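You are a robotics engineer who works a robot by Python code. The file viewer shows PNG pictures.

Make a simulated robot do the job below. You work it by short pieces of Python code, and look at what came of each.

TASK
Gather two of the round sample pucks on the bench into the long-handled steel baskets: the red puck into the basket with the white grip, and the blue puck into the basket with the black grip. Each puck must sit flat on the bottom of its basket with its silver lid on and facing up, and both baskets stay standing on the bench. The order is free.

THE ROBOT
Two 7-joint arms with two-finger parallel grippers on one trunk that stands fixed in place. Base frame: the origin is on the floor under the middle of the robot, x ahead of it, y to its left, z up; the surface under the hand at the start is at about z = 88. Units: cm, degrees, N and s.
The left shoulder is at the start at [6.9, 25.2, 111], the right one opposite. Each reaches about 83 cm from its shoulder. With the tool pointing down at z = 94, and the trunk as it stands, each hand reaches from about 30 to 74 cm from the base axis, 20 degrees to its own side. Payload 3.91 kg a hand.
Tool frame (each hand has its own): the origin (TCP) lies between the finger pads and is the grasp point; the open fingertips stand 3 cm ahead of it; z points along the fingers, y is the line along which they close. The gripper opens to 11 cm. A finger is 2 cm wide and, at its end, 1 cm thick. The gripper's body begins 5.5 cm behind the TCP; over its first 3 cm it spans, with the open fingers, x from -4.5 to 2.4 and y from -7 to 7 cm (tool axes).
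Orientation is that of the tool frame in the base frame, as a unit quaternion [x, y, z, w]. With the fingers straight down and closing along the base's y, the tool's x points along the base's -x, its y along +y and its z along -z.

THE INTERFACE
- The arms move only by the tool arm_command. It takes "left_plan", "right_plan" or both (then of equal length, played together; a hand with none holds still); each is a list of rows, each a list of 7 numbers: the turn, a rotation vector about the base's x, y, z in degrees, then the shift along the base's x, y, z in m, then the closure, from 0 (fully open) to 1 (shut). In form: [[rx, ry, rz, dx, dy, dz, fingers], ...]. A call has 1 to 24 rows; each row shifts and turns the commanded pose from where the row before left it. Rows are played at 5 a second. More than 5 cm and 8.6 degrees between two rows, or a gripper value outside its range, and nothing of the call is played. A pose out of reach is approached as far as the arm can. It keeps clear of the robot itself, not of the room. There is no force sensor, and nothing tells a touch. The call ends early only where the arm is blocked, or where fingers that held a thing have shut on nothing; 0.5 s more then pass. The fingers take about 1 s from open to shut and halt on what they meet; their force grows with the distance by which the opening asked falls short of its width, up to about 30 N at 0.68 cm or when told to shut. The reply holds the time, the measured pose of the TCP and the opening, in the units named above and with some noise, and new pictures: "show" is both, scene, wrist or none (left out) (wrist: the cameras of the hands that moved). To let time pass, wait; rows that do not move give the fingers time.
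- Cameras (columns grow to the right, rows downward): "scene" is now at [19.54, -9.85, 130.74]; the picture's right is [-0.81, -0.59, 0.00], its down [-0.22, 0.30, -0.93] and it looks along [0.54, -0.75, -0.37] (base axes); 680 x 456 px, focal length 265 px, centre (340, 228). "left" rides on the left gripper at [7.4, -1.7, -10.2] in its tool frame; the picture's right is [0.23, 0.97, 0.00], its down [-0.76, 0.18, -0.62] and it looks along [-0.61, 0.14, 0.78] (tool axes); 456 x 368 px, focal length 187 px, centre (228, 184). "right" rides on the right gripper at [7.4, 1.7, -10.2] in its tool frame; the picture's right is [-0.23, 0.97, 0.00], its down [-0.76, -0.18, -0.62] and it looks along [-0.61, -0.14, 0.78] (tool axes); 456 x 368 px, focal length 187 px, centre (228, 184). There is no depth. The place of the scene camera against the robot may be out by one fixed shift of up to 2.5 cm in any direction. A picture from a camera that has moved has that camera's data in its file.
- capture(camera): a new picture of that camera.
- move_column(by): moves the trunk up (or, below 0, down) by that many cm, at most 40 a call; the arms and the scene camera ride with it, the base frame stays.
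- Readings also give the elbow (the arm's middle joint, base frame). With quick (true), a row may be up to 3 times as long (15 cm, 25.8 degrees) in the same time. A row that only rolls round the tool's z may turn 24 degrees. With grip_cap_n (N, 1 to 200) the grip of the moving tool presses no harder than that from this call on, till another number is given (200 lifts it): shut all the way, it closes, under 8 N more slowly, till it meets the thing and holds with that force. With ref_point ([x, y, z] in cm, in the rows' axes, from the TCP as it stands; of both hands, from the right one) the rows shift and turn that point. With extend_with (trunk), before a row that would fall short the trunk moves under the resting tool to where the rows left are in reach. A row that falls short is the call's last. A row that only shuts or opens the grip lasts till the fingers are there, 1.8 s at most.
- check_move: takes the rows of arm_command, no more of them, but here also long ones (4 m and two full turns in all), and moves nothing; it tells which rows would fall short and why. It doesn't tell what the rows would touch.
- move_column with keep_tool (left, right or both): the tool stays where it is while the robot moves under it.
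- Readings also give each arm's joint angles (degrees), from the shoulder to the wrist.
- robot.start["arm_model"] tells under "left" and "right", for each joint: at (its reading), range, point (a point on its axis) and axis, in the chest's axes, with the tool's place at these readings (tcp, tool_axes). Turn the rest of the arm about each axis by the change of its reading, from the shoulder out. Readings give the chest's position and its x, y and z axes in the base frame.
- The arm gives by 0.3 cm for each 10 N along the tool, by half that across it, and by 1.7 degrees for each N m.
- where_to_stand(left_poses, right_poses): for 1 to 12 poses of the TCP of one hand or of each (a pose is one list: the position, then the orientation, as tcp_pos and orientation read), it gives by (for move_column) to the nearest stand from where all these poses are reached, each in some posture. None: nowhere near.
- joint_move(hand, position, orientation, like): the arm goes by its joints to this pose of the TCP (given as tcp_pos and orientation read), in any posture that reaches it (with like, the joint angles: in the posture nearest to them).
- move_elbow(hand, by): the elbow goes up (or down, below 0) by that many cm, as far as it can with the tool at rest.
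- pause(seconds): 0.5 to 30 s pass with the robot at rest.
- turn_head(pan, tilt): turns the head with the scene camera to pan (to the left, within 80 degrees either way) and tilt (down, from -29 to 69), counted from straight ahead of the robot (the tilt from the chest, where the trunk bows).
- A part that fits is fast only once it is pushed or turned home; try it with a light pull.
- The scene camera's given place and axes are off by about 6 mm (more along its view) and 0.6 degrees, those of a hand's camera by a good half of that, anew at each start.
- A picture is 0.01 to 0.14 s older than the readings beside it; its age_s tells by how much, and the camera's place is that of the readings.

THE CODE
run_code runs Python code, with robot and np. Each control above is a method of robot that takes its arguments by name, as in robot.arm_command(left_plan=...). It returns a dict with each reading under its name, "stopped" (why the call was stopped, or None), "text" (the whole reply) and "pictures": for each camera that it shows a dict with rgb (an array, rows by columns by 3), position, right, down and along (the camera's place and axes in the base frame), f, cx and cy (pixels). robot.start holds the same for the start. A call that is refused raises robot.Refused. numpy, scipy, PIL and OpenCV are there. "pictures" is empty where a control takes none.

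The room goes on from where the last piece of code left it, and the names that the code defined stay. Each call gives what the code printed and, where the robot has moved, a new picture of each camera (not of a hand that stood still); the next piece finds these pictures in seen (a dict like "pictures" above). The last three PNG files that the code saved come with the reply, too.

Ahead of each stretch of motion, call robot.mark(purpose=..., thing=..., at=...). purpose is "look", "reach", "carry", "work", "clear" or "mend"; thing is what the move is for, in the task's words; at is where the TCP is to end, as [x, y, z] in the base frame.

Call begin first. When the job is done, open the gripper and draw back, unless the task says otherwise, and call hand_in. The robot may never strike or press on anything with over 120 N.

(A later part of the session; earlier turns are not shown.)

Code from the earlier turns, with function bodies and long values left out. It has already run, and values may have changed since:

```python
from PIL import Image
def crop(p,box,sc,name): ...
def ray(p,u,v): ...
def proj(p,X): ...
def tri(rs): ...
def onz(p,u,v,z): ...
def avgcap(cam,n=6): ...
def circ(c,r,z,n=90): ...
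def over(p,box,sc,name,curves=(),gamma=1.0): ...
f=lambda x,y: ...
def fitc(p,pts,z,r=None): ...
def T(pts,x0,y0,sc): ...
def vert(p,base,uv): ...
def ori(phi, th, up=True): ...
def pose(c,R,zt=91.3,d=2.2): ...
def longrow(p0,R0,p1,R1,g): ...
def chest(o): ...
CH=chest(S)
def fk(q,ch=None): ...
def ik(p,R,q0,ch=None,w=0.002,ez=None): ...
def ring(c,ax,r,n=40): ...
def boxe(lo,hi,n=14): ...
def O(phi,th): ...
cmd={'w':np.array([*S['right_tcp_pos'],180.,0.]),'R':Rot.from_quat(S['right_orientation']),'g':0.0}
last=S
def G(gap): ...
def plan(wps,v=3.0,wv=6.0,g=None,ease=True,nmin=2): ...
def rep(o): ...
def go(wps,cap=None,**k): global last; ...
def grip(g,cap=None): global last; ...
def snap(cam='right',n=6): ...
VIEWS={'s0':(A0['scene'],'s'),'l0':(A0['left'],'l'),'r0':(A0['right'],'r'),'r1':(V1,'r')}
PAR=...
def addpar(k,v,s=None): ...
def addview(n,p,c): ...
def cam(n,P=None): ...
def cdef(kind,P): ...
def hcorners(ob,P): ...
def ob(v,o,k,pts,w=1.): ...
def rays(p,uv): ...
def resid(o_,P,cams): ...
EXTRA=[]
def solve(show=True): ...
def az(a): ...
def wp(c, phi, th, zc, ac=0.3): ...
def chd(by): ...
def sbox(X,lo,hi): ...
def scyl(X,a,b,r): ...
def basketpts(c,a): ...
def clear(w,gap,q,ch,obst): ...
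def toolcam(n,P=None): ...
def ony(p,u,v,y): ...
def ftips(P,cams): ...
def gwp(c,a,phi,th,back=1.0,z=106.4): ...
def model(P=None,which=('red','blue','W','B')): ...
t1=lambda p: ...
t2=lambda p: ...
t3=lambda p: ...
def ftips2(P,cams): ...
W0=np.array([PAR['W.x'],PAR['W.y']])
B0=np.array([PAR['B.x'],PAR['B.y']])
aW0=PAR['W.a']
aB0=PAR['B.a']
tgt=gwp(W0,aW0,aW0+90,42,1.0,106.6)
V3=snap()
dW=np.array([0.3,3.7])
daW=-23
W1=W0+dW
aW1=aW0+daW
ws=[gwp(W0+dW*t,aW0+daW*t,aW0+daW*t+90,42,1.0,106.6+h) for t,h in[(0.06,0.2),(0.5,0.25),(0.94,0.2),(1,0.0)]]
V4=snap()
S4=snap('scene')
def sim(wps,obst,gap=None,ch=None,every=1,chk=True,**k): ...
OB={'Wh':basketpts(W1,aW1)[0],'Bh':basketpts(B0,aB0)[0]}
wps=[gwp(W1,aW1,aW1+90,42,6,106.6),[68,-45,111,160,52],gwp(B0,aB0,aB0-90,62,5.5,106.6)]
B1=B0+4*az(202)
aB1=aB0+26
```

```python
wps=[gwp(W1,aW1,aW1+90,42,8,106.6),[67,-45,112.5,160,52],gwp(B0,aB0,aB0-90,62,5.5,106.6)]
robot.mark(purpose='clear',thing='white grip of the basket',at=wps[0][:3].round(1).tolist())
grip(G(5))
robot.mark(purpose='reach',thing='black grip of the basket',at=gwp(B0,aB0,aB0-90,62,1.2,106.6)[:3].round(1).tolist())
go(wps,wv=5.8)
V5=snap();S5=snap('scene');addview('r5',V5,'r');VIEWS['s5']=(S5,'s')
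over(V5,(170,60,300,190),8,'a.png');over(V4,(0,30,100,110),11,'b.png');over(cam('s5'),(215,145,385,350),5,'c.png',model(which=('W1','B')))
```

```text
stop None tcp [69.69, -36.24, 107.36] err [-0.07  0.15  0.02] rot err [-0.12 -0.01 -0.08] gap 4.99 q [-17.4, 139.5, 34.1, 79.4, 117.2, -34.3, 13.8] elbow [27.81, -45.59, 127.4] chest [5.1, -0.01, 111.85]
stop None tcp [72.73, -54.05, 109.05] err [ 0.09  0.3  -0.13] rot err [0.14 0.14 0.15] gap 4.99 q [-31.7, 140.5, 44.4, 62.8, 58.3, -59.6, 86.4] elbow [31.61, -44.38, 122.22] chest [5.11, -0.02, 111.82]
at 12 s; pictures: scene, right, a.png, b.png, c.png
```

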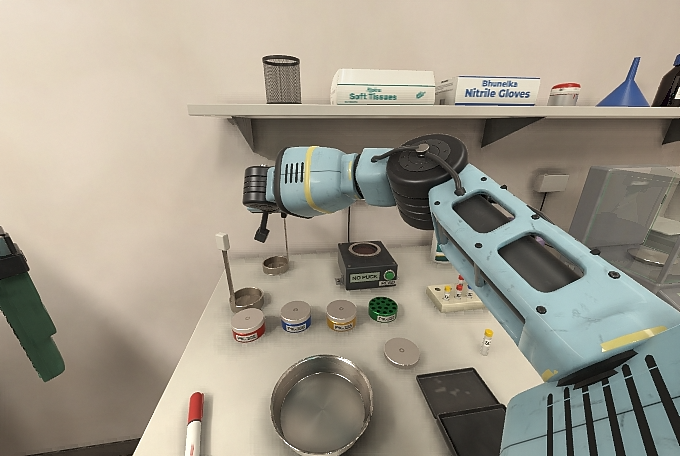

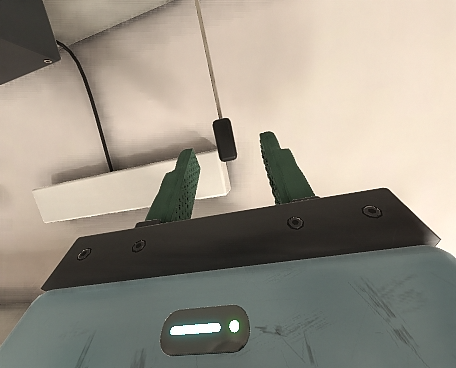

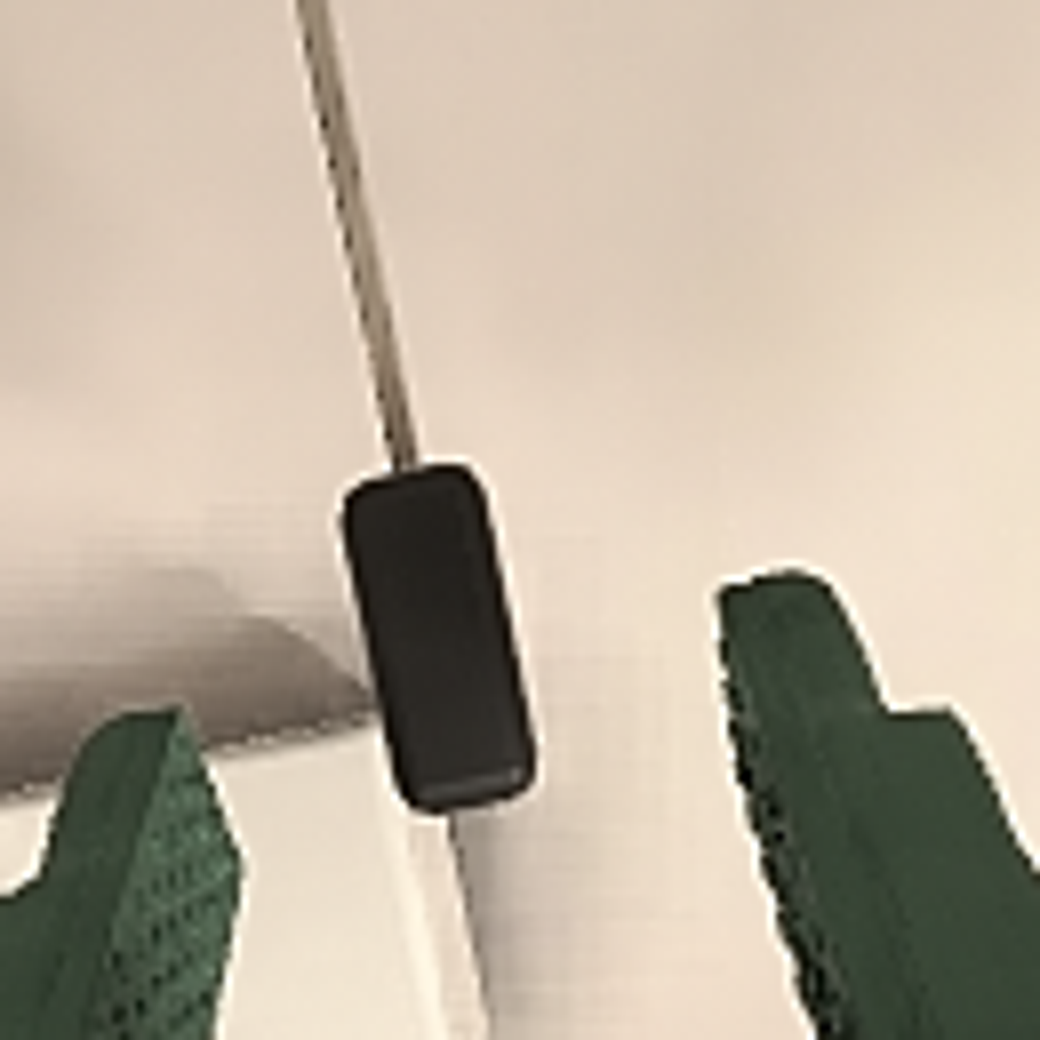

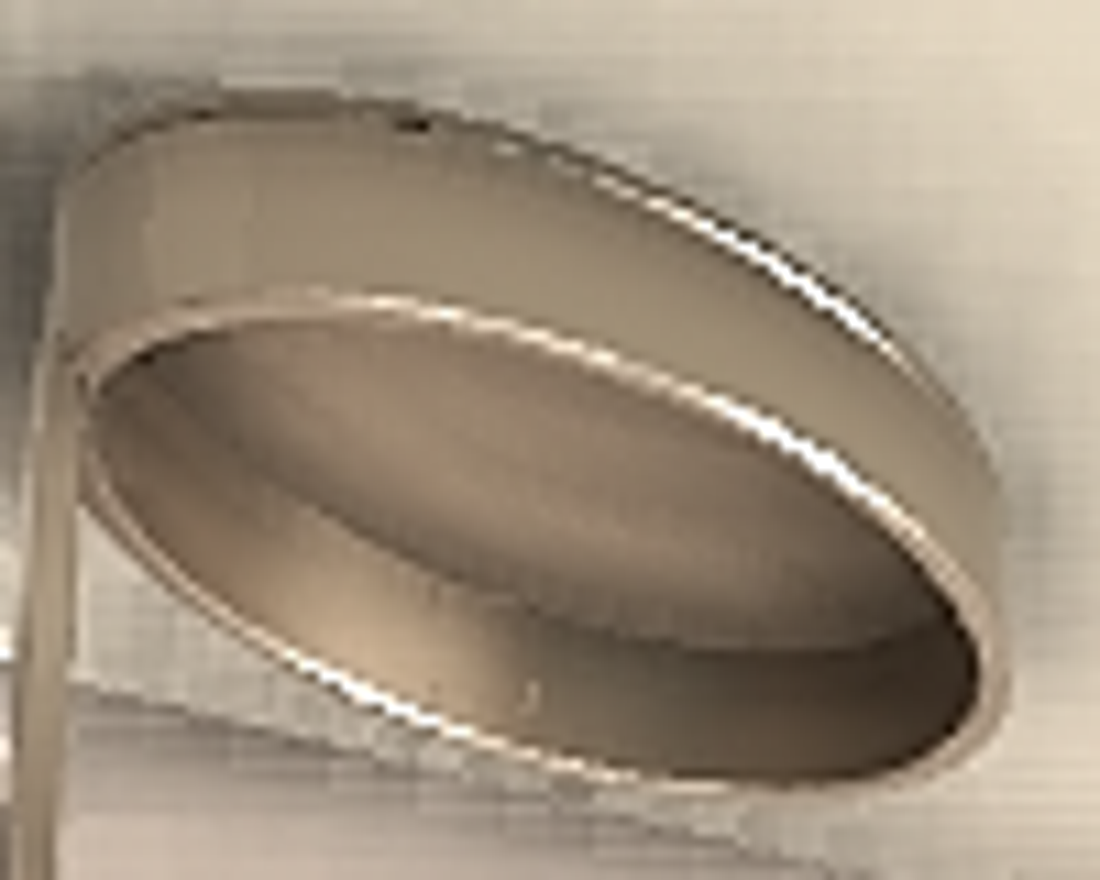

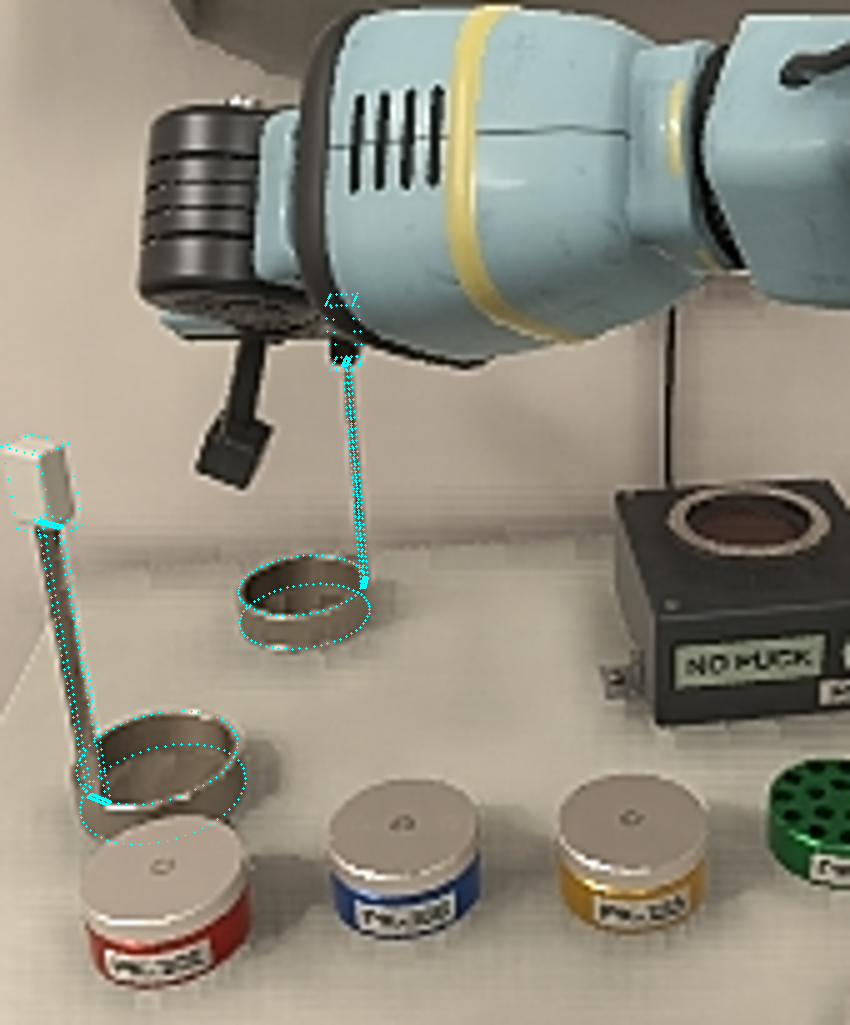

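```python
t1=lambda p:T(p,170,60,8);t2=lambda p:T(p,0,30,11)
ob('r5','B','hR',t1([(300,20),(345,235),(390,455)]));ob('r5','B','hL',t1([(329,20),(372,235),(417,455)]))
ob('r4','B','rim',t2([(170,330),(280,306),(400,306),(590,355),(760,425),(870,495),(960,585),(995,680),(940,760),(800,792),(620,778),(460,735),(350,688),(200,598),(110,510)]))
ob('r4','B','rimin',t2([(100,395),(150,357),(92,450),(940,590),(978,670),(930,748),(820,782)]))
ob('r4','B','base',t2([(110,135),(200,98),(320,90),(450,115),(620,172),(780,255),(900,352),(980,455)]))
ob('r4','B','floor',t2([(250,490),(420,582),(600,636),(760,652),(900,638)]))
solve()
B0=np.array([PAR['B.x'],PAR['B.y']]);aB0=PAR['B.a']
def err():return np.r_[np.array(last['right_tcp_pos'])-cmd['w'][:3],0,0]
gc=B0+PAR['Rm']*az(aB0);print(gc,vert(cam('r5'),gc,t1([(440,640)])[0]))
E=err();tgt=gwp(B0,aB0,aB0-90,62,1.2,106.6)-E
go([tgt],v=1.8,g=G(3.2));grip(1.0,cap=20)
V6=snap();over(V6,(130,0,330,240),4,'a.png')
```

```text
zt=88.11(0.14) Rp=3.32(0.04) Rl=3.30(0.02) H=3.32(0.06) Hb=2.22(0.08) Rm=3.76(0.02) wall=0.28(0.01) Hr=2.25(0.02) Hf=0.31(0.03) hw=0.56(0.02) red.x=62.91(0.07) red.y=-34.59(0.05) blue.x=56.70(0.05) blue.y=-42.53(0.04) W.x=70.73(0.07) W.y=-43.68(0.04) B.x=78.59(0.08) B.y=-55.73(0.08) W.a=123.17(0.52) B.a=218.17(0.74) s0_=-0.75(0.26) s1_=0.10(0.32) s2_=0.42(0.31) s3_=0.03(0.20) s4_=-0.33(0.18) s5_=-0.22(0.23) l0_=0.20(0.20) l1_=0.06(0.21) l2_=0.03(0.21) l3_=0.37(0.20) l4_=-0.00(0.20) l5_=-0.05(0.22) r0_=-0.07(0.03) r1_=0.37(0.09) r2_=0.39(0.06) r3_=0.19(0.12) r4_=0.14(0.09) r5_=0.23(0.09) hx=0.96(0.02) ztip=2.71(0.10) fx=0.04(0.05) W1.x=71.07(0.50) W1.y=-39.97(0.50) W1.a=99.99(2.00)
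rms 0.87 bad [(('r0', 'W', 'base'), 1.1), (('r2', 'B', 'rim'), 0.8), (('r4', 'B', 'rim'), 1.1), (('r4', 'B', 'rimin'), 1.0), (('r4', 'B', 'floor'), 1.4)]
[ 75.63068043 -58.0580933 ] [ 75.6 -58.1 106.7]
stop None tcp [75.04, -57.4, 107.35] err [0.15 0.13 0.05] rot err [0.2  0.11 0.04] gap 3.2 q [-39.1, 144.3, 45.9, 47.5, 62.6, -53.9, 80.3] elbow [33.75, -42.91, 119.31] chest [5.11, -0.01, 111.83]
stop None tcp [74.95, -57.46, 107.26] err [ 0.06  0.07 -0.04] rot err [0.2  0.11 0.04] gap 1.58 q [-39.3, 144.4, 45.9, 47.2, 62.6, -53.8, 80.3] elbow [34.12, -42.74, 119.73] chest [5.11, -0.01, 111.83]
at 14 s; pictures: scene, right, a.png
```

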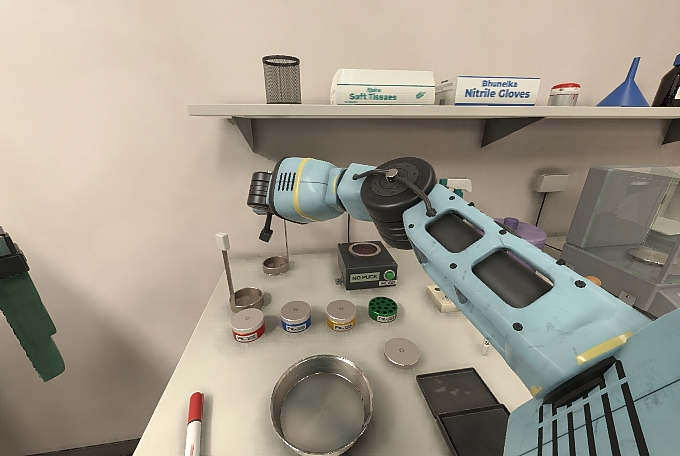

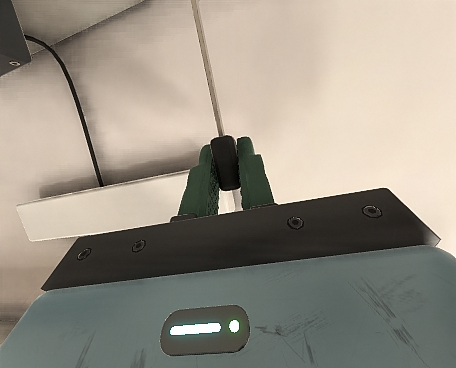

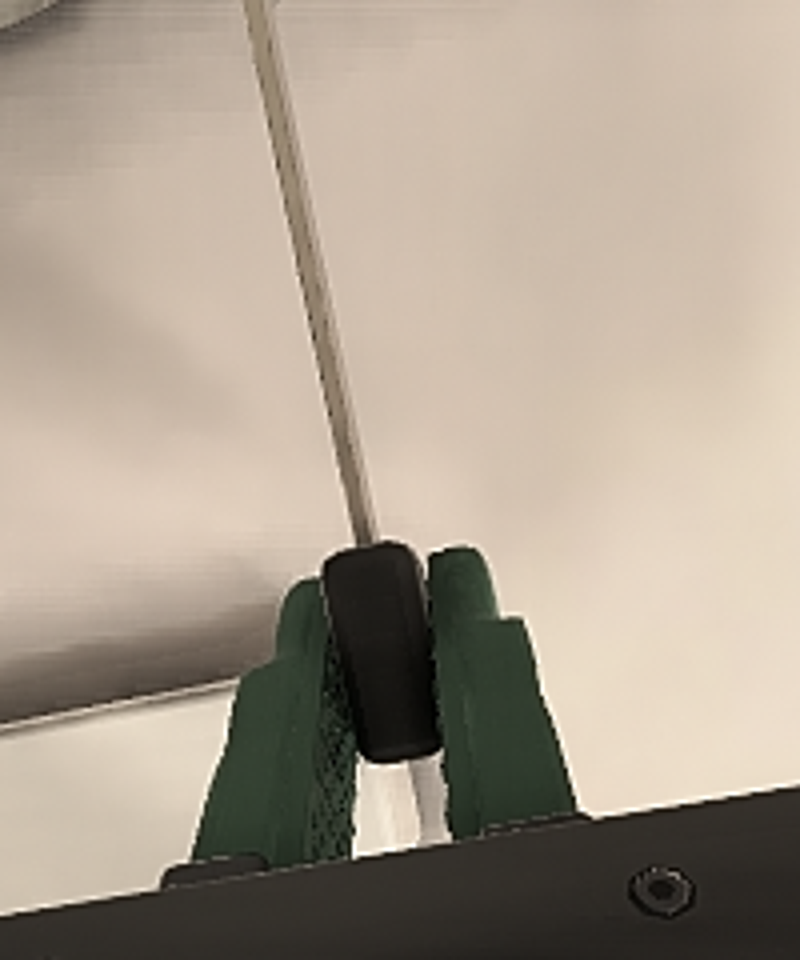

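```python
dB=4.05*az(197);daB=25.5
B1=B0+dB;aB1=aB0+daB
ws=[gwp(B0+dB*t,aB0+daB*t,aB0+daB*t-90,62,1.2,106.6+h)-E for t,h in[(0.06,0.2),(0.5,0.25),(0.94,0.2),(1,0.0)]]
robot.mark(purpose='work',thing='basket with the black grip (slide and turn its handle out of the way)',at=ws[-1][:3].round(1).tolist())
go(ws,v=0.6,wv=3.5)
V7=snap();S7=snap('scene');addview('r7',V7,'r');VIEWS['s7']=(S7,'s')
for k,v in zip('xya',[*B1,aB1]):addpar('B1.'+k,float(v),0.5 if k!='a' else 2)
over(cam('s7'),(215,195,325,350),7,'b.png',model(which=('W1','B1','red')))
```

```text
stop None tcp [72.02, -60.07, 107.39] err [0.01 0.05 0.09] rot err [ 0.13  0.14 -0.32] gap 1.58 q [-30.4, 126.5, 44.8, 64.3, 64.0, -32.7, 60.1] elbow [26.78, -50.78, 119.88] chest [5.11, -0.02, 111.83]
at 16 s; pictures: scene, right, b.png
```

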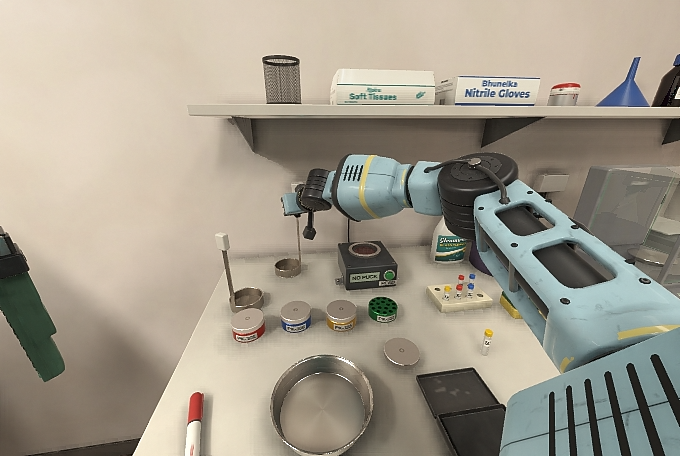

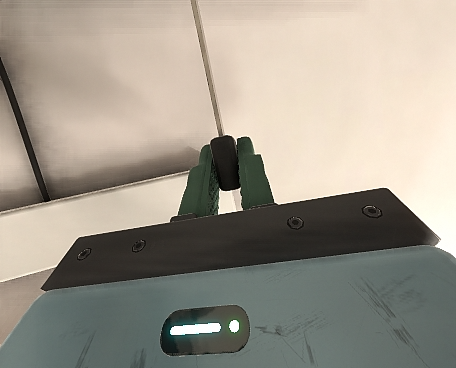

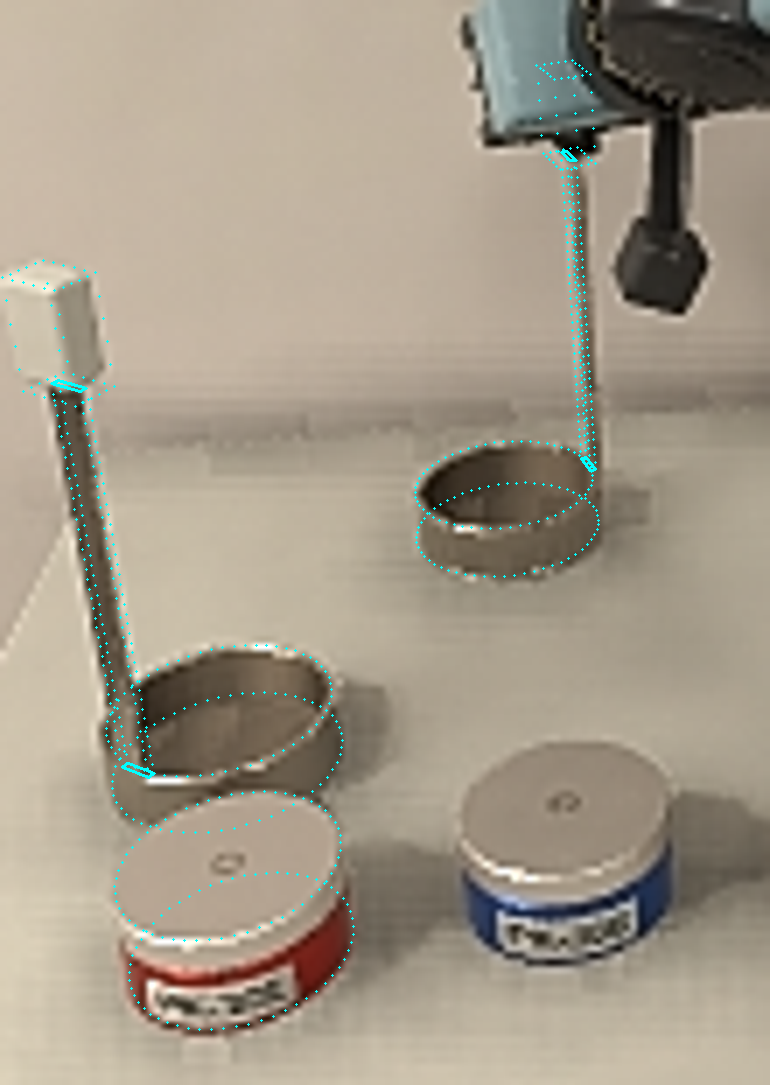

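```python
RED=np.array([PAR['red.x'],PAR['red.y']]);BLUE=np.array([PAR['blue.x'],PAR['blue.y']])
OB={'Wh':basketpts(W1,aW1)[0],'Bh':basketpts(B1,aB1)[0]}
gr=wp(RED,195,40,89.6,0.2);pre=gr+[*(1.5*az(195)),5.0,0,0];print(gr,pre)
wps=[gwp(B1,aB1,aB1-90,62,8,106.6)-E,[62,-47,109.5,174,50],pre+[0,0,10,0,0]]
rows,ws=plan(wps,wv=5.8);q=np.array(last['right_joint angles']);m=[]
for w in ws:
    q,e=ik(w[:3],O(*w[3:]),q);m.append(min(v[1] for v in clear(w,5 if len(m)<3 else 9,q,CH,OB).values()))
print(m);assert min(m)>1.4
robot.mark(purpose='clear',thing='black grip of the basket',at=wps[0][:3].round(1).tolist())
grip(G(5))
robot.mark(purpose='reach',thing='red puck',at=gr[:3].round(1).tolist())
go(wps,wv=5.8,g=G(9))
V8=snap();addview('r8',V8,'r')
last=robot.move_column(by=-10);cmd['w'][2]-=10;rep(last);print(last['text'])
V9=snap();addview('r9',V9,'r')
over(cam('r8'),(0,0,456,260),3,'a.png',model(which=('W1','B1','red')));over(cam('r9'),(0,0,456,260),3,'b.png',model(which=('W1','B1','red')))
```

```text
[ 61.59315512 -34.94444319  92.54092094 195.          40.        ] [ 60.14426638 -35.33267176  97.54092094 195.          40.        ]
[1.2, 1.4, 3.3, 5.7, 6.7, 8.2, 6.3, 5.4, 5.9, 6.7, 6.7, 5.8]
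Traceback (most recent call last):
  File "code24", line 9, in <module>
    print(m);assert min(m)>1.4
                    ^^^^^^^^^^
AssertionError
at 16 s; pictures: none, as the robot has not moved
```

```python
robot.mark(purpose='clear',thing='black grip of the basket',at=wps[0][:3].round(1).tolist())
grip(G(5))
robot.mark(purpose='reach',thing='red puck',at=gr[:3].round(1).tolist())
go(wps,wv=5.8,g=G(9))
V8=snap();addview('r8',V8,'r')
last=robot.move_column(by=-10);cmd['w'][2]-=10;rep(last);print(last['text'])
V9=snap();addview('r9',V9,'r')
over(cam('r8'),(0,0,456,260),3,'a.png',model(which=('W1','B1','red')));over(cam('r9'),(0,0,456,260),3,'b.png',model(which=('W1','B1','red')))
```

```text
stop None tcp [72.02, -60.08, 107.41] err [0.01 0.04 0.11] rot err [0.11 0.21 0.2 ] gap 4.99 q [-30.4, 126.3, 44.9, 64.2, 64.5, -32.2, 59.2] elbow [26.62, -50.88, 119.95] chest [5.1, -0.01, 111.83]
stop None tcp [60.17, -35.26, 107.45] err [ 0.03  0.07 -0.09] rot err [-0.17  0.11 -0.13] gap 8.99 q [-14.1, 120.2, 47.8, 102.3, 95.2, -48.7, 25.1] elbow [21.17, -52.56, 123.06] chest [5.13, 0.01, 111.92]
stop None tcp [60.17, -35.26, 97.53] err [ 0.03  0.07 -0.01] rot err [-0.12 -0.03  0.13] gap 8.99 q [0.3, 121.5, 36.5, 106.1, 97.6, -43.6, 25.7] elbow [21.1, -52.63, 115.68] chest [6.75, -0.03, 102.67]
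clock: 21.6
left_tcp_pos: [43.07, -3.01, 107.78]
left_orientation: [-0.001, 1.0, 0.002, 0.0]
left_finger_gap: 11.0
left_joint angles: [142.7, 3.1, -66.2, 84.7, -72.8, 115.4, -90.6]
left_elbow: [39.73, 24.64, 112.97]
right_tcp_pos: [60.17, -35.26, 97.53]
right_orientation: [-0.124, 0.931, 0.044, 0.339]
right_finger_gap: 8.99
right_joint angles: [0.3, 121.5, 36.5, 106.1, 97.6, -43.6, 25.7]
right_elbow: [21.1, -52.63, 115.68]
trunk travel left (down, up): [-27.4, 24.0]
chest position: [6.75, -0.03, 102.67]
chest axes: [[0.8201, -0.0001, -0.5722], [0.0, 1.0, -0.0001], [0.5722, 0.0001, 0.8201]]
head pan, tilt: [-54.2, 22.0]
at 22 s; pictures: scene, right, left, a.png, b.png
```

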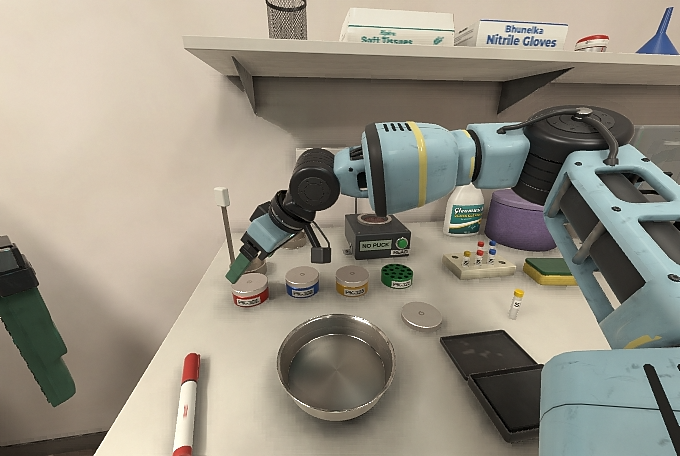

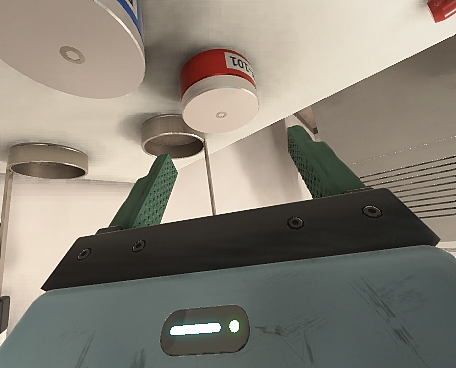

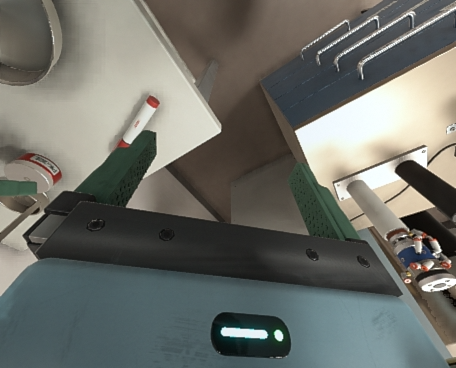

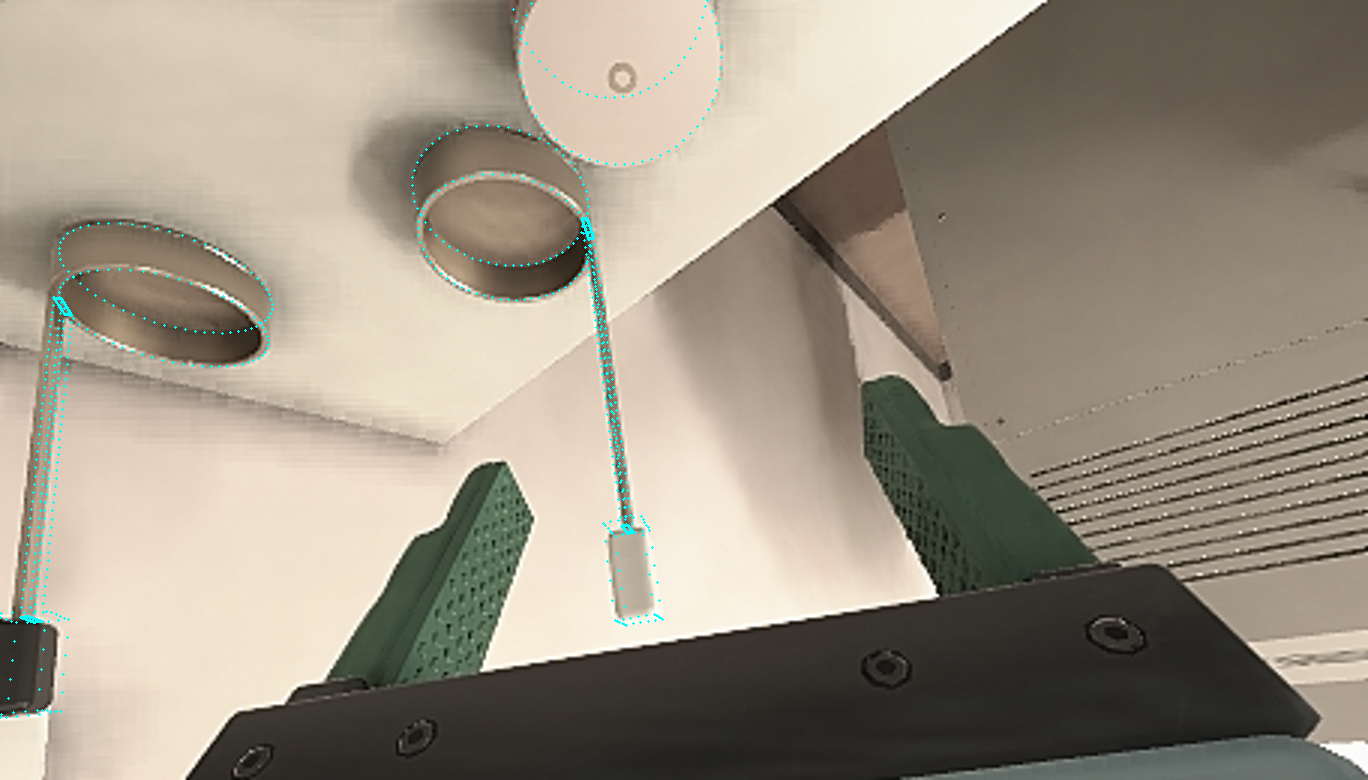

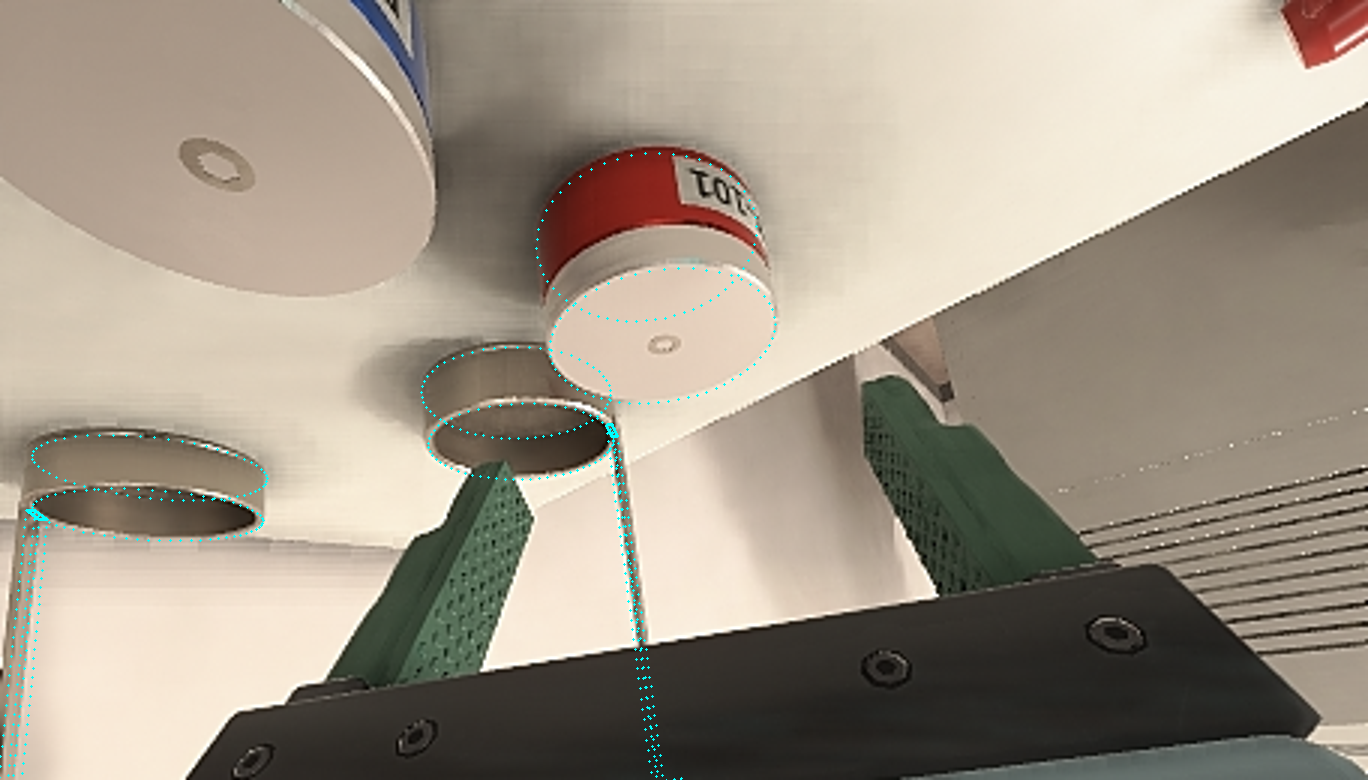

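```python
over(V9,(130,35,275,170),8,'a.png');over(V8,(125,0,255,110),9,'b.png')
im=Image.new('RGB',(1100,1210));im.paste(Image.fromarray(V8['rgb']).crop((0,68,100,128)).resize((1100,660),Image.BICUBIC),(0,0));im.paste(Image.fromarray(V9['rgb']).crop((0,138,100,188)).resize((1100,550),Image.BICUBIC),(0,660));im.save('c.png')
```

```text
at 22 s; pictures: a.png, b.png, c.png
```

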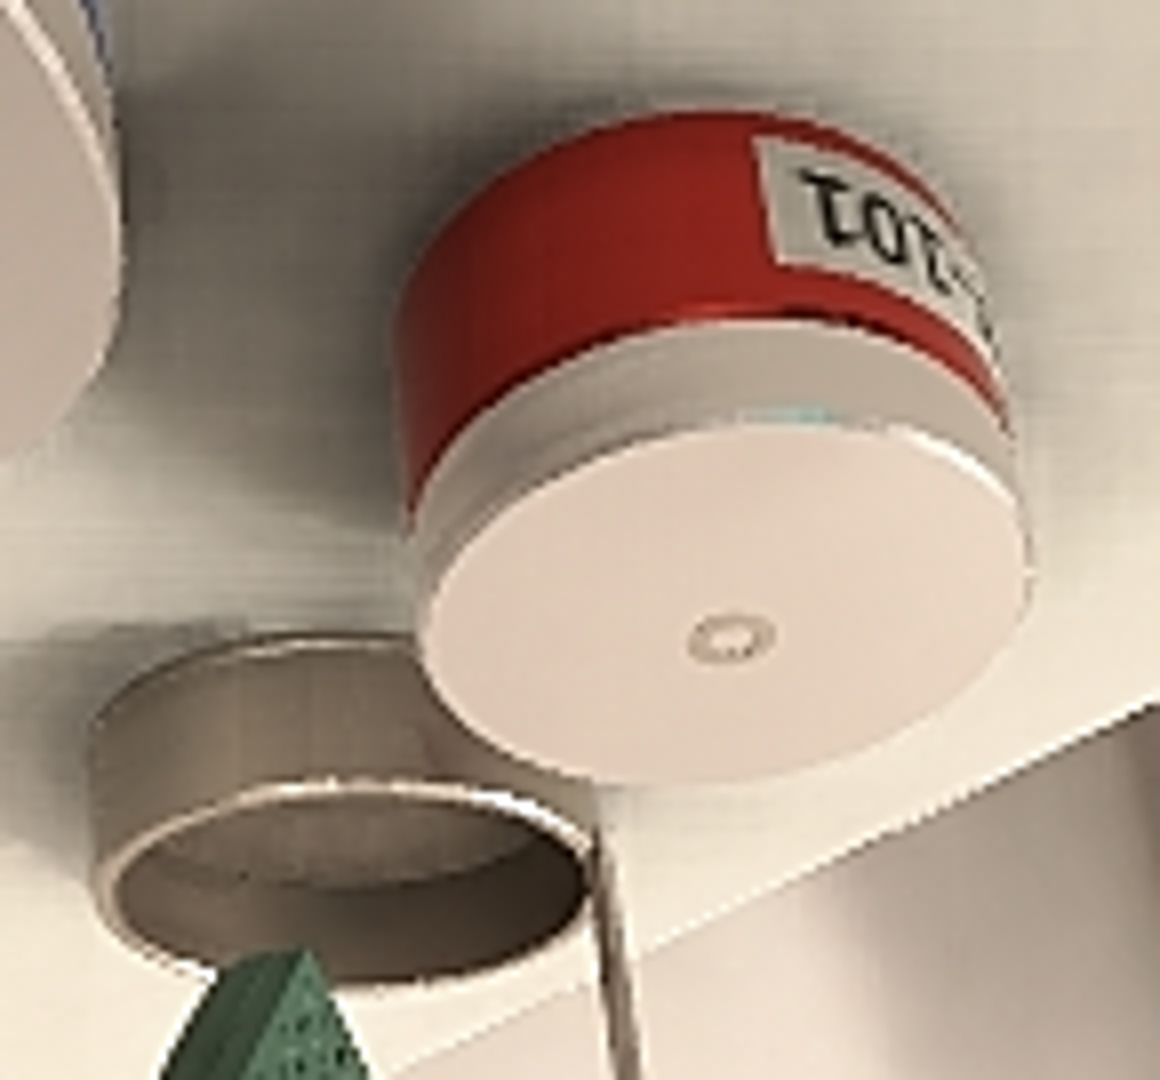

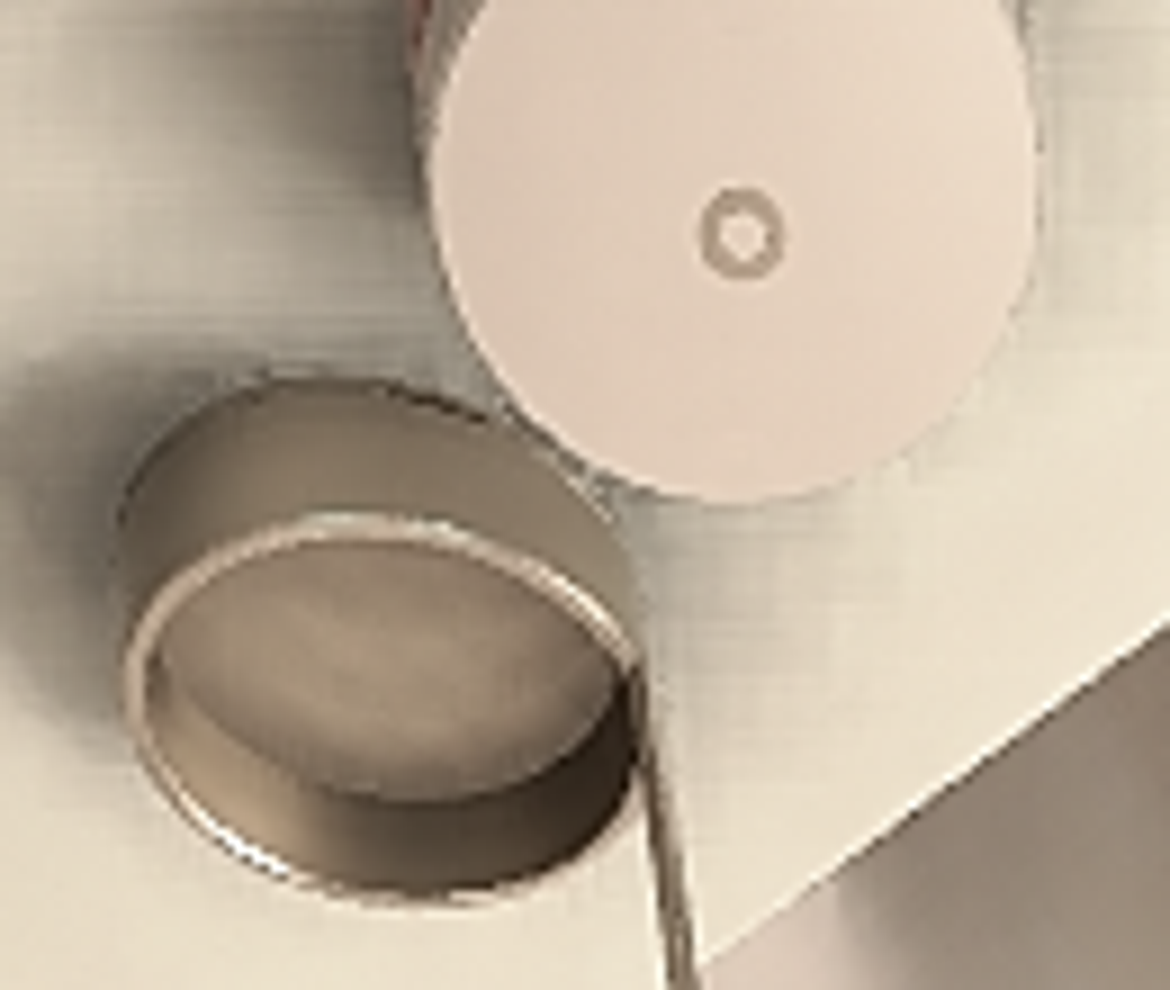

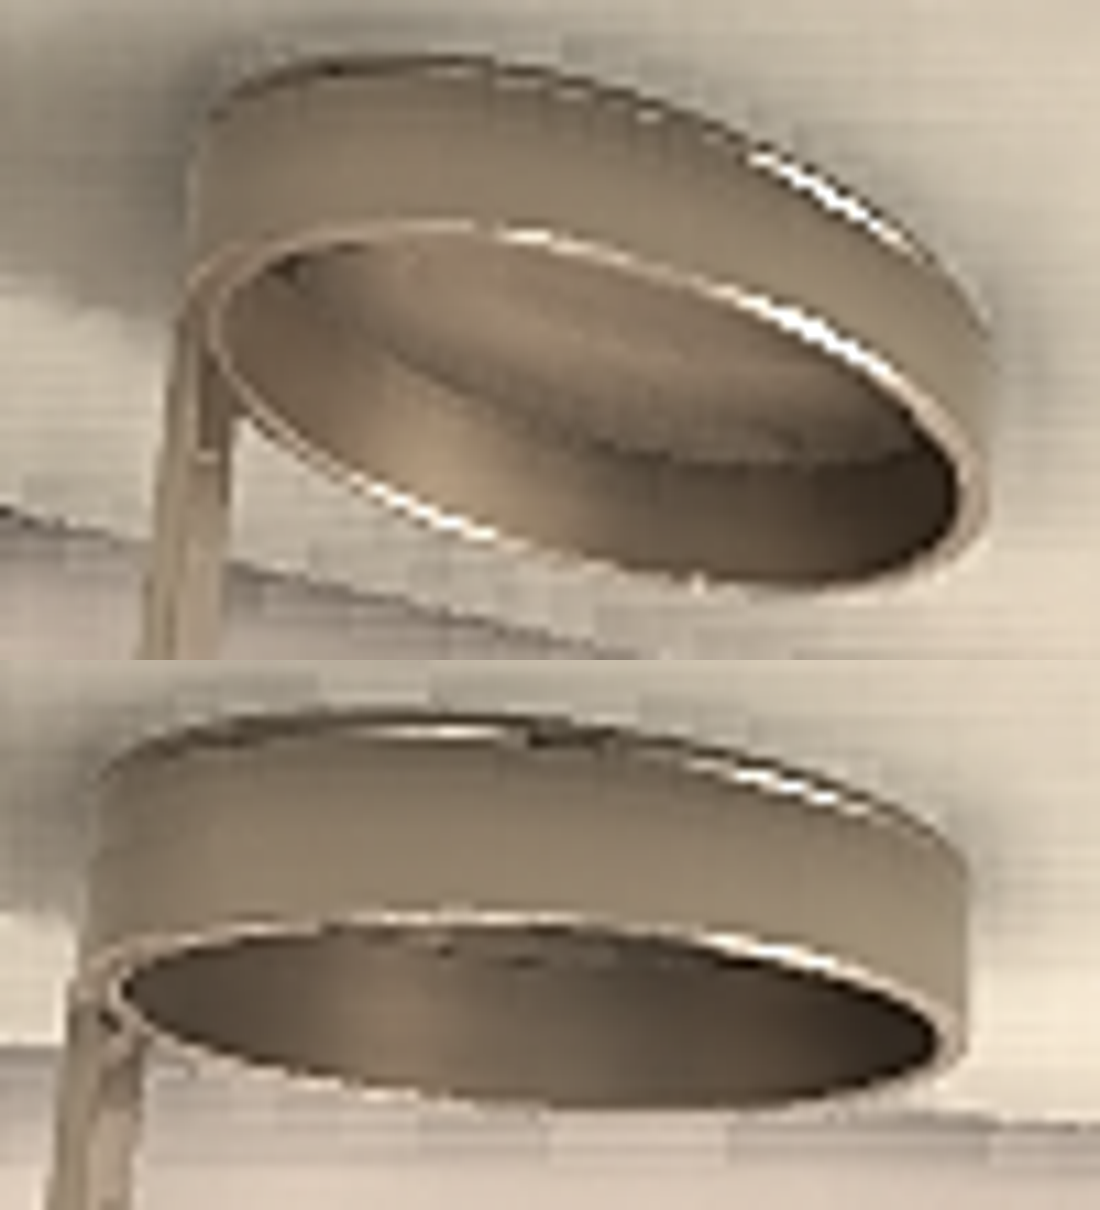

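```python
import time
addpar('Rh',3.85,0.2);addpar('ht',0.3,0.1)
def hcorners(ob,P):
    u=az(P[ob+'.a']);t=np.array([-u[1],u[0]]);c=np.array([P[ob+'.x'],P[ob+'.y']])
    return np.array([c+u*(P['Rh']+i*P['ht']/2)+t*j*P['hw'] for i in(-1,1) for j in(-1,1)])
t1=lambda p:T(p,130,35,8);t2=lambda p:T(p,125,0,9);t3=lambda p:T(p,0,68,11);t4=lambda p:T(p,0,78,11);t0=lambda p:T(p,0,0,3)
ob('r9','red','ctr',t1([(732,640)]));ob('r8','red','ctr',t2([(743,235)]));ob('r9','blue','ctr',t0([(218,166)]),.7)
ob('r9','red','bot',t1([(400,295),(445,220),(530,158),(620,122),(720,109),(820,124),(910,175)]))
ob('r9','red','seam',t1([(425,500),(480,420),(560,363),(660,327),(760,318),(860,330),(945,367),(995,415)]))
ob('r9','red','top',t1([(420,630),(455,565),(530,495),(640,440),(760,415),(870,420),(970,458),(1032,550),(990,655),(880,740),(760,780),(660,787),(550,768),(460,715)]))
ob('r8','red','top',t2([(470,20),(428,170),(452,315),(520,425),(620,487),(730,506),(860,483),(970,400),(1035,260),(1035,100)]))
ob('r9','blue','top',t0([(60,222),(180,277),(320,297),(400,275),(436,205),(390,98),(320,27)]),.4)
ob('r9','W1','rim',t1([(103,885),(140,845),(230,802),(330,787),(440,790),(520,805),(575,833),(420,988),(150,945)]))
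ob('r9','W1','rimin',t1([(115,890),(500,966),(570,920),(400,800),(540,830)]))
ob('r9','W1','base',t1([(95,720),(150,675),(230,642),(320,631),(400,634)]))
ob('r9','W1','floor',t1([(260,882),(350,890),(440,877),(520,848)]))
ob('r9','W1','hR',t1([(596,930),(615,1070)]));ob('r9','W1','hL',t1([(626,930),(644,1070)]))
ob('r8','W1','rim',t2([(134,690),(160,620),(230,555),(340,524),(450,535),(560,585),(615,640),(170,785),(250,855),(400,901),(520,888),(600,835)]))
ob('r8','W1','rimin',t2([(146,690),(450,892),(560,856),(620,795),(580,620),(360,537)]))
ob('r8','W1','base',t2([(118,520),(160,445),(240,388),(330,374),(430,386),(510,420)]))
ob('r8','W1','floor',t2([(220,735),(320,788),(420,802),(520,780),(590,722)]))
ob('r8','W1','hR',t2([(648,850),(670,980)]));ob('r8','W1','hL',t2([(677,850),(698,980)]))
ob('r8','B1','rim',t3([(208,325),(250,268),(350,237),(520,235),(700,283),(820,335),(920,405),(975,490),(925,570),(800,595),(620,572),(450,522),(290,435)]))
ob('r8','B1','rimin',t3([(220,325),(900,405),(958,495),(900,568),(800,586)]))
ob('r8','B1','base',t3([(220,100),(300,60),(440,52),(600,80),(750,138),(880,212),(965,295)]))
ob('r8','B1','floor',t3([(420,368),(560,440),(720,468),(880,465)]))
ob('r8','B1','hR',t3([(160,450),(140,650)])+t0([(13,600)]));ob('r8','B1','hL',t3([(232,470),(218,650)])+t0([(34,600)]))
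ob('r9','B1','rim',t4([(110,990),(200,945),(400,918),(600,922),(780,950),(900,995),(952,1045),(860,1092),(650,1112),(400,1096),(200,1047)]))
ob('r9','B1','rimin',t4([(122,992),(938,1045)]))
ob('r9','B1','base',t4([(130,752),(260,716),(450,706),(650,725),(820,775),(930,830)]))
ob('r9','B1','hR',t4([(62,1060),(47,1200)]));ob('r9','B1','hL',t4([(142,1060),(128,1200)]))
t=time.time();solve();print(time.time()-t)
tc=cam('tool');print(tc['position'],[ony(tc,a/3,b/3,y) for a,b,y in[(503,461,-4.5),(534,520,-4.5),(864,383,4.5),(865,453,4.5)]])
```

```text
zt=87.98(0.11) Rp=3.36(0.03) Rl=3.34(0.01) H=3.34(0.04) Hb=2.31(0.04) Rm=3.74(0.01) wall=0.32(0.02) Hr=2.29(0.02) Hf=0.38(0.02) hw=0.58(0.02) red.x=63.00(0.06) red.y=-34.50(0.04) blue.x=56.77(0.05) blue.y=-42.46(0.04) W.x=70.83(0.06) W.y=-43.63(0.05) B.x=78.69(0.07) B.y=-55.65(0.07) W.a=124.12(0.53) B.a=217.10(0.69) s0_=-0.78(0.27) s1_=0.16(0.31) s2_=0.37(0.29) s3_=-0.01(0.19) s4_=-0.34(0.17) s5_=-0.11(0.22) l0_=0.24(0.19) l1_=0.05(0.21) l2_=0.08(0.20) l3_=0.22(0.18) l4_=0.03(0.19) l5_=0.05(0.21) r0_=-0.02(0.04) r1_=0.39(0.08) r2_=0.47(0.06) r3_=0.29(0.08) r4_=0.18(0.09) r5_=0.23(0.07) hx=0.99(0.03) ztip=2.83(0.10) fx=0.05(0.05) W1.x=71.02(0.07) W1.y=-39.82(0.05) W1.a=100.46(1.20) B1.x=74.47(0.08) B1.y=-56.73(0.08) B1.a=242.95(0.96) Rh=3.84(0.02) ht=0.25(0.02)
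rms 21.42 bad [(('r0', 'W', 'base'), 1.0), (('r1', 'red', 'top'), 1.0), (('r2', 'W', 'floor'), 0.8), (('r4', 'B', 'rim'), 0.8), (('r4', 'B', 'floor'), 1.4), (('r9', 'red', 'top'), 0.9), (('r8', 'red', 'top'), 1.1), (('r9', 'W1', 'rimin'), 1.1), (('r8', 'B1', 'rim'), 0.9), (('r9', 'B1', 'rim'), 1.1), (('r9', 'B1', 'base'), 0.9)]
10.432519674301147
[  6.84537869   1.55594011 -10.04655904] [array([ 0.98, -4.5 ,  2.7 ]), array([-1.01, -4.5 ,  2.83]), array([1.15, 4.5 , 2.31]), array([-0.76,  4.5 ,  2.45])]
at 22 s; pictures: none, as the robot has not moved
```

```python
FT=[(1,-5.5,156.6,155.8),(-1,-5.5,167.1,175.2),(1,5.5,302,125.2),(-1,5.5,301.3,148.7),(1,-3,186.5,149.2),(-1,-3,194.8,169.5),(1,3,267,131.8),
(1,-2.5,170+182/8,60+703/8),(-1,-2.5,170+246/8,60+866/8),(1,2.5,170+716/8,60+588/8),(1,-4.5,503/3,461/3),(-1,-4.5,534/3,520/3),(1,4.5,864/3,383/3),(-1,4.5,865/3,453/3)]
def ftips(P,cams):
    return ((proj(cams['tool'],[[P['fx']+s*P['hx'],y+np.sign(y)*P['fy'],P['ztip']] for s,y,_,_ in FT])-np.array([q[2:] for q in FT]))/0.7).ravel()
addpar('fy',0,0.05)
EXTRA[:]=[ftips];solve();print(cam('tool')['position'])
```

```text
zt=87.89(0.10) Rp=3.36(0.03) Rl=3.35(0.01) H=3.35(0.04) Hb=2.32(0.04) Rm=3.75(0.01) wall=0.32(0.02) Hr=2.29(0.02) Hf=0.38(0.02) hw=0.58(0.02) red.x=62.96(0.06) red.y=-34.54(0.03) blue.x=56.73(0.05) blue.y=-42.52(0.03) W.x=70.80(0.06) W.y=-43.69(0.04) B.x=78.68(0.07) B.y=-55.72(0.06) W.a=124.07(0.53) B.a=217.18(0.70) s0_=-0.69(0.27) s1_=0.20(0.30) s2_=0.34(0.29) s3_=-0.01(0.19) s4_=-0.35(0.17) s5_=-0.12(0.22) l0_=0.25(0.19) l1_=0.00(0.21) l2_=0.05(0.20) l3_=0.26(0.18) l4_=0.04(0.18) l5_=0.06(0.21) r0_=-0.09(0.03) r1_=0.32(0.07) r2_=0.42(0.06) r3_=0.29(0.08) r4_=0.20(0.09) r5_=0.24(0.06) hx=0.97(0.02) ztip=2.92(0.10) fx=0.02(0.05) W1.x=71.00(0.07) W1.y=-39.87(0.04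) W1.a=100.39(1.21) B1.x=74.45(0.08) B1.y=-56.80(0.08) B1.a=242.84(0.97) Rh=3.85(0.02) ht=0.25(0.02) fy=0.07(0.03)
rms 0.91 bad [(('r0', 'W', 'base'), 1.0), (('r1', 'red', 'top'), 1.0), (('r2', 'W', 'floor'), 0.8), (('r4', 'B', 'rim'), 0.8), (('r4', 'B', 'floor'), 1.4), (('r9', 'red', 'top'), 0.9), (('r8', 'red', 'top'), 1.1), (('r9', 'W1', 'rimin'), 1.1), (('r8', 'B1', 'rim'), 0.9), (('r9', 'B1', 'rim'), 1.1), (('r9', 'B1', 'base'), 0.9)]
[  6.94247419   1.51244657 -10.04432273]
at 22 s; pictures: none, as the robot has not moved
```

```python
def C(o):return np.array([PAR[o+'.x'],PAR[o+'.y']])
def wp(c,phi,th,zc,ac=0.3):
    M=O(phi,th).as_matrix();k=np.array([*(np.array(c)+ac*az(phi)),zc]);return np.array([*(k-M@[0.99,0,2.95]),phi,th])
gr=wp(C('red'),195,40,89.55,0.1)-err();print(gr)
robot.mark(purpose='reach',thing='red puck',at=gr[:3].round(1).tolist())
go([gr],v=1.5,g=G(8.2))
V10=snap();addview('r10',V10,'r')
grip(1.0,cap=25)
V11=snap();addview('r11',V11,'r')
over(cam('r10'),(140,80,330,230),6,'a.png',model(which=('red',)));over(cam('r11'),(140,80,330,230),6,'b.png',model(which=('red',)))
```

```text
[ 61.74294314 -34.93787707  92.45711178 195.          40.        ]
stop None tcp [61.62, -34.8, 92.34] err [-0.12  0.14 -0.12] rot err [-0.21 -0.15  0.08] gap 8.16 q [-6.4, 123.8, 34.6, 105.3, 91.8, -36.1, 30.1] elbow [23.25, -51.9, 114.84] chest [6.77, -0.04, 102.67]
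stop None tcp [61.63, -34.8, 92.33] err [-0.11  0.14 -0.13] rot err [-0.21 -0.15  0.08] gap 6.62 q [-6.4, 123.7, 34.6, 105.3, 91.8, -36.1, 30.1] elbow [23.25, -51.9, 114.84] chest [6.77, -0.04, 102.67]
at 24 s; pictures: scene, right, a.png, b.png
```

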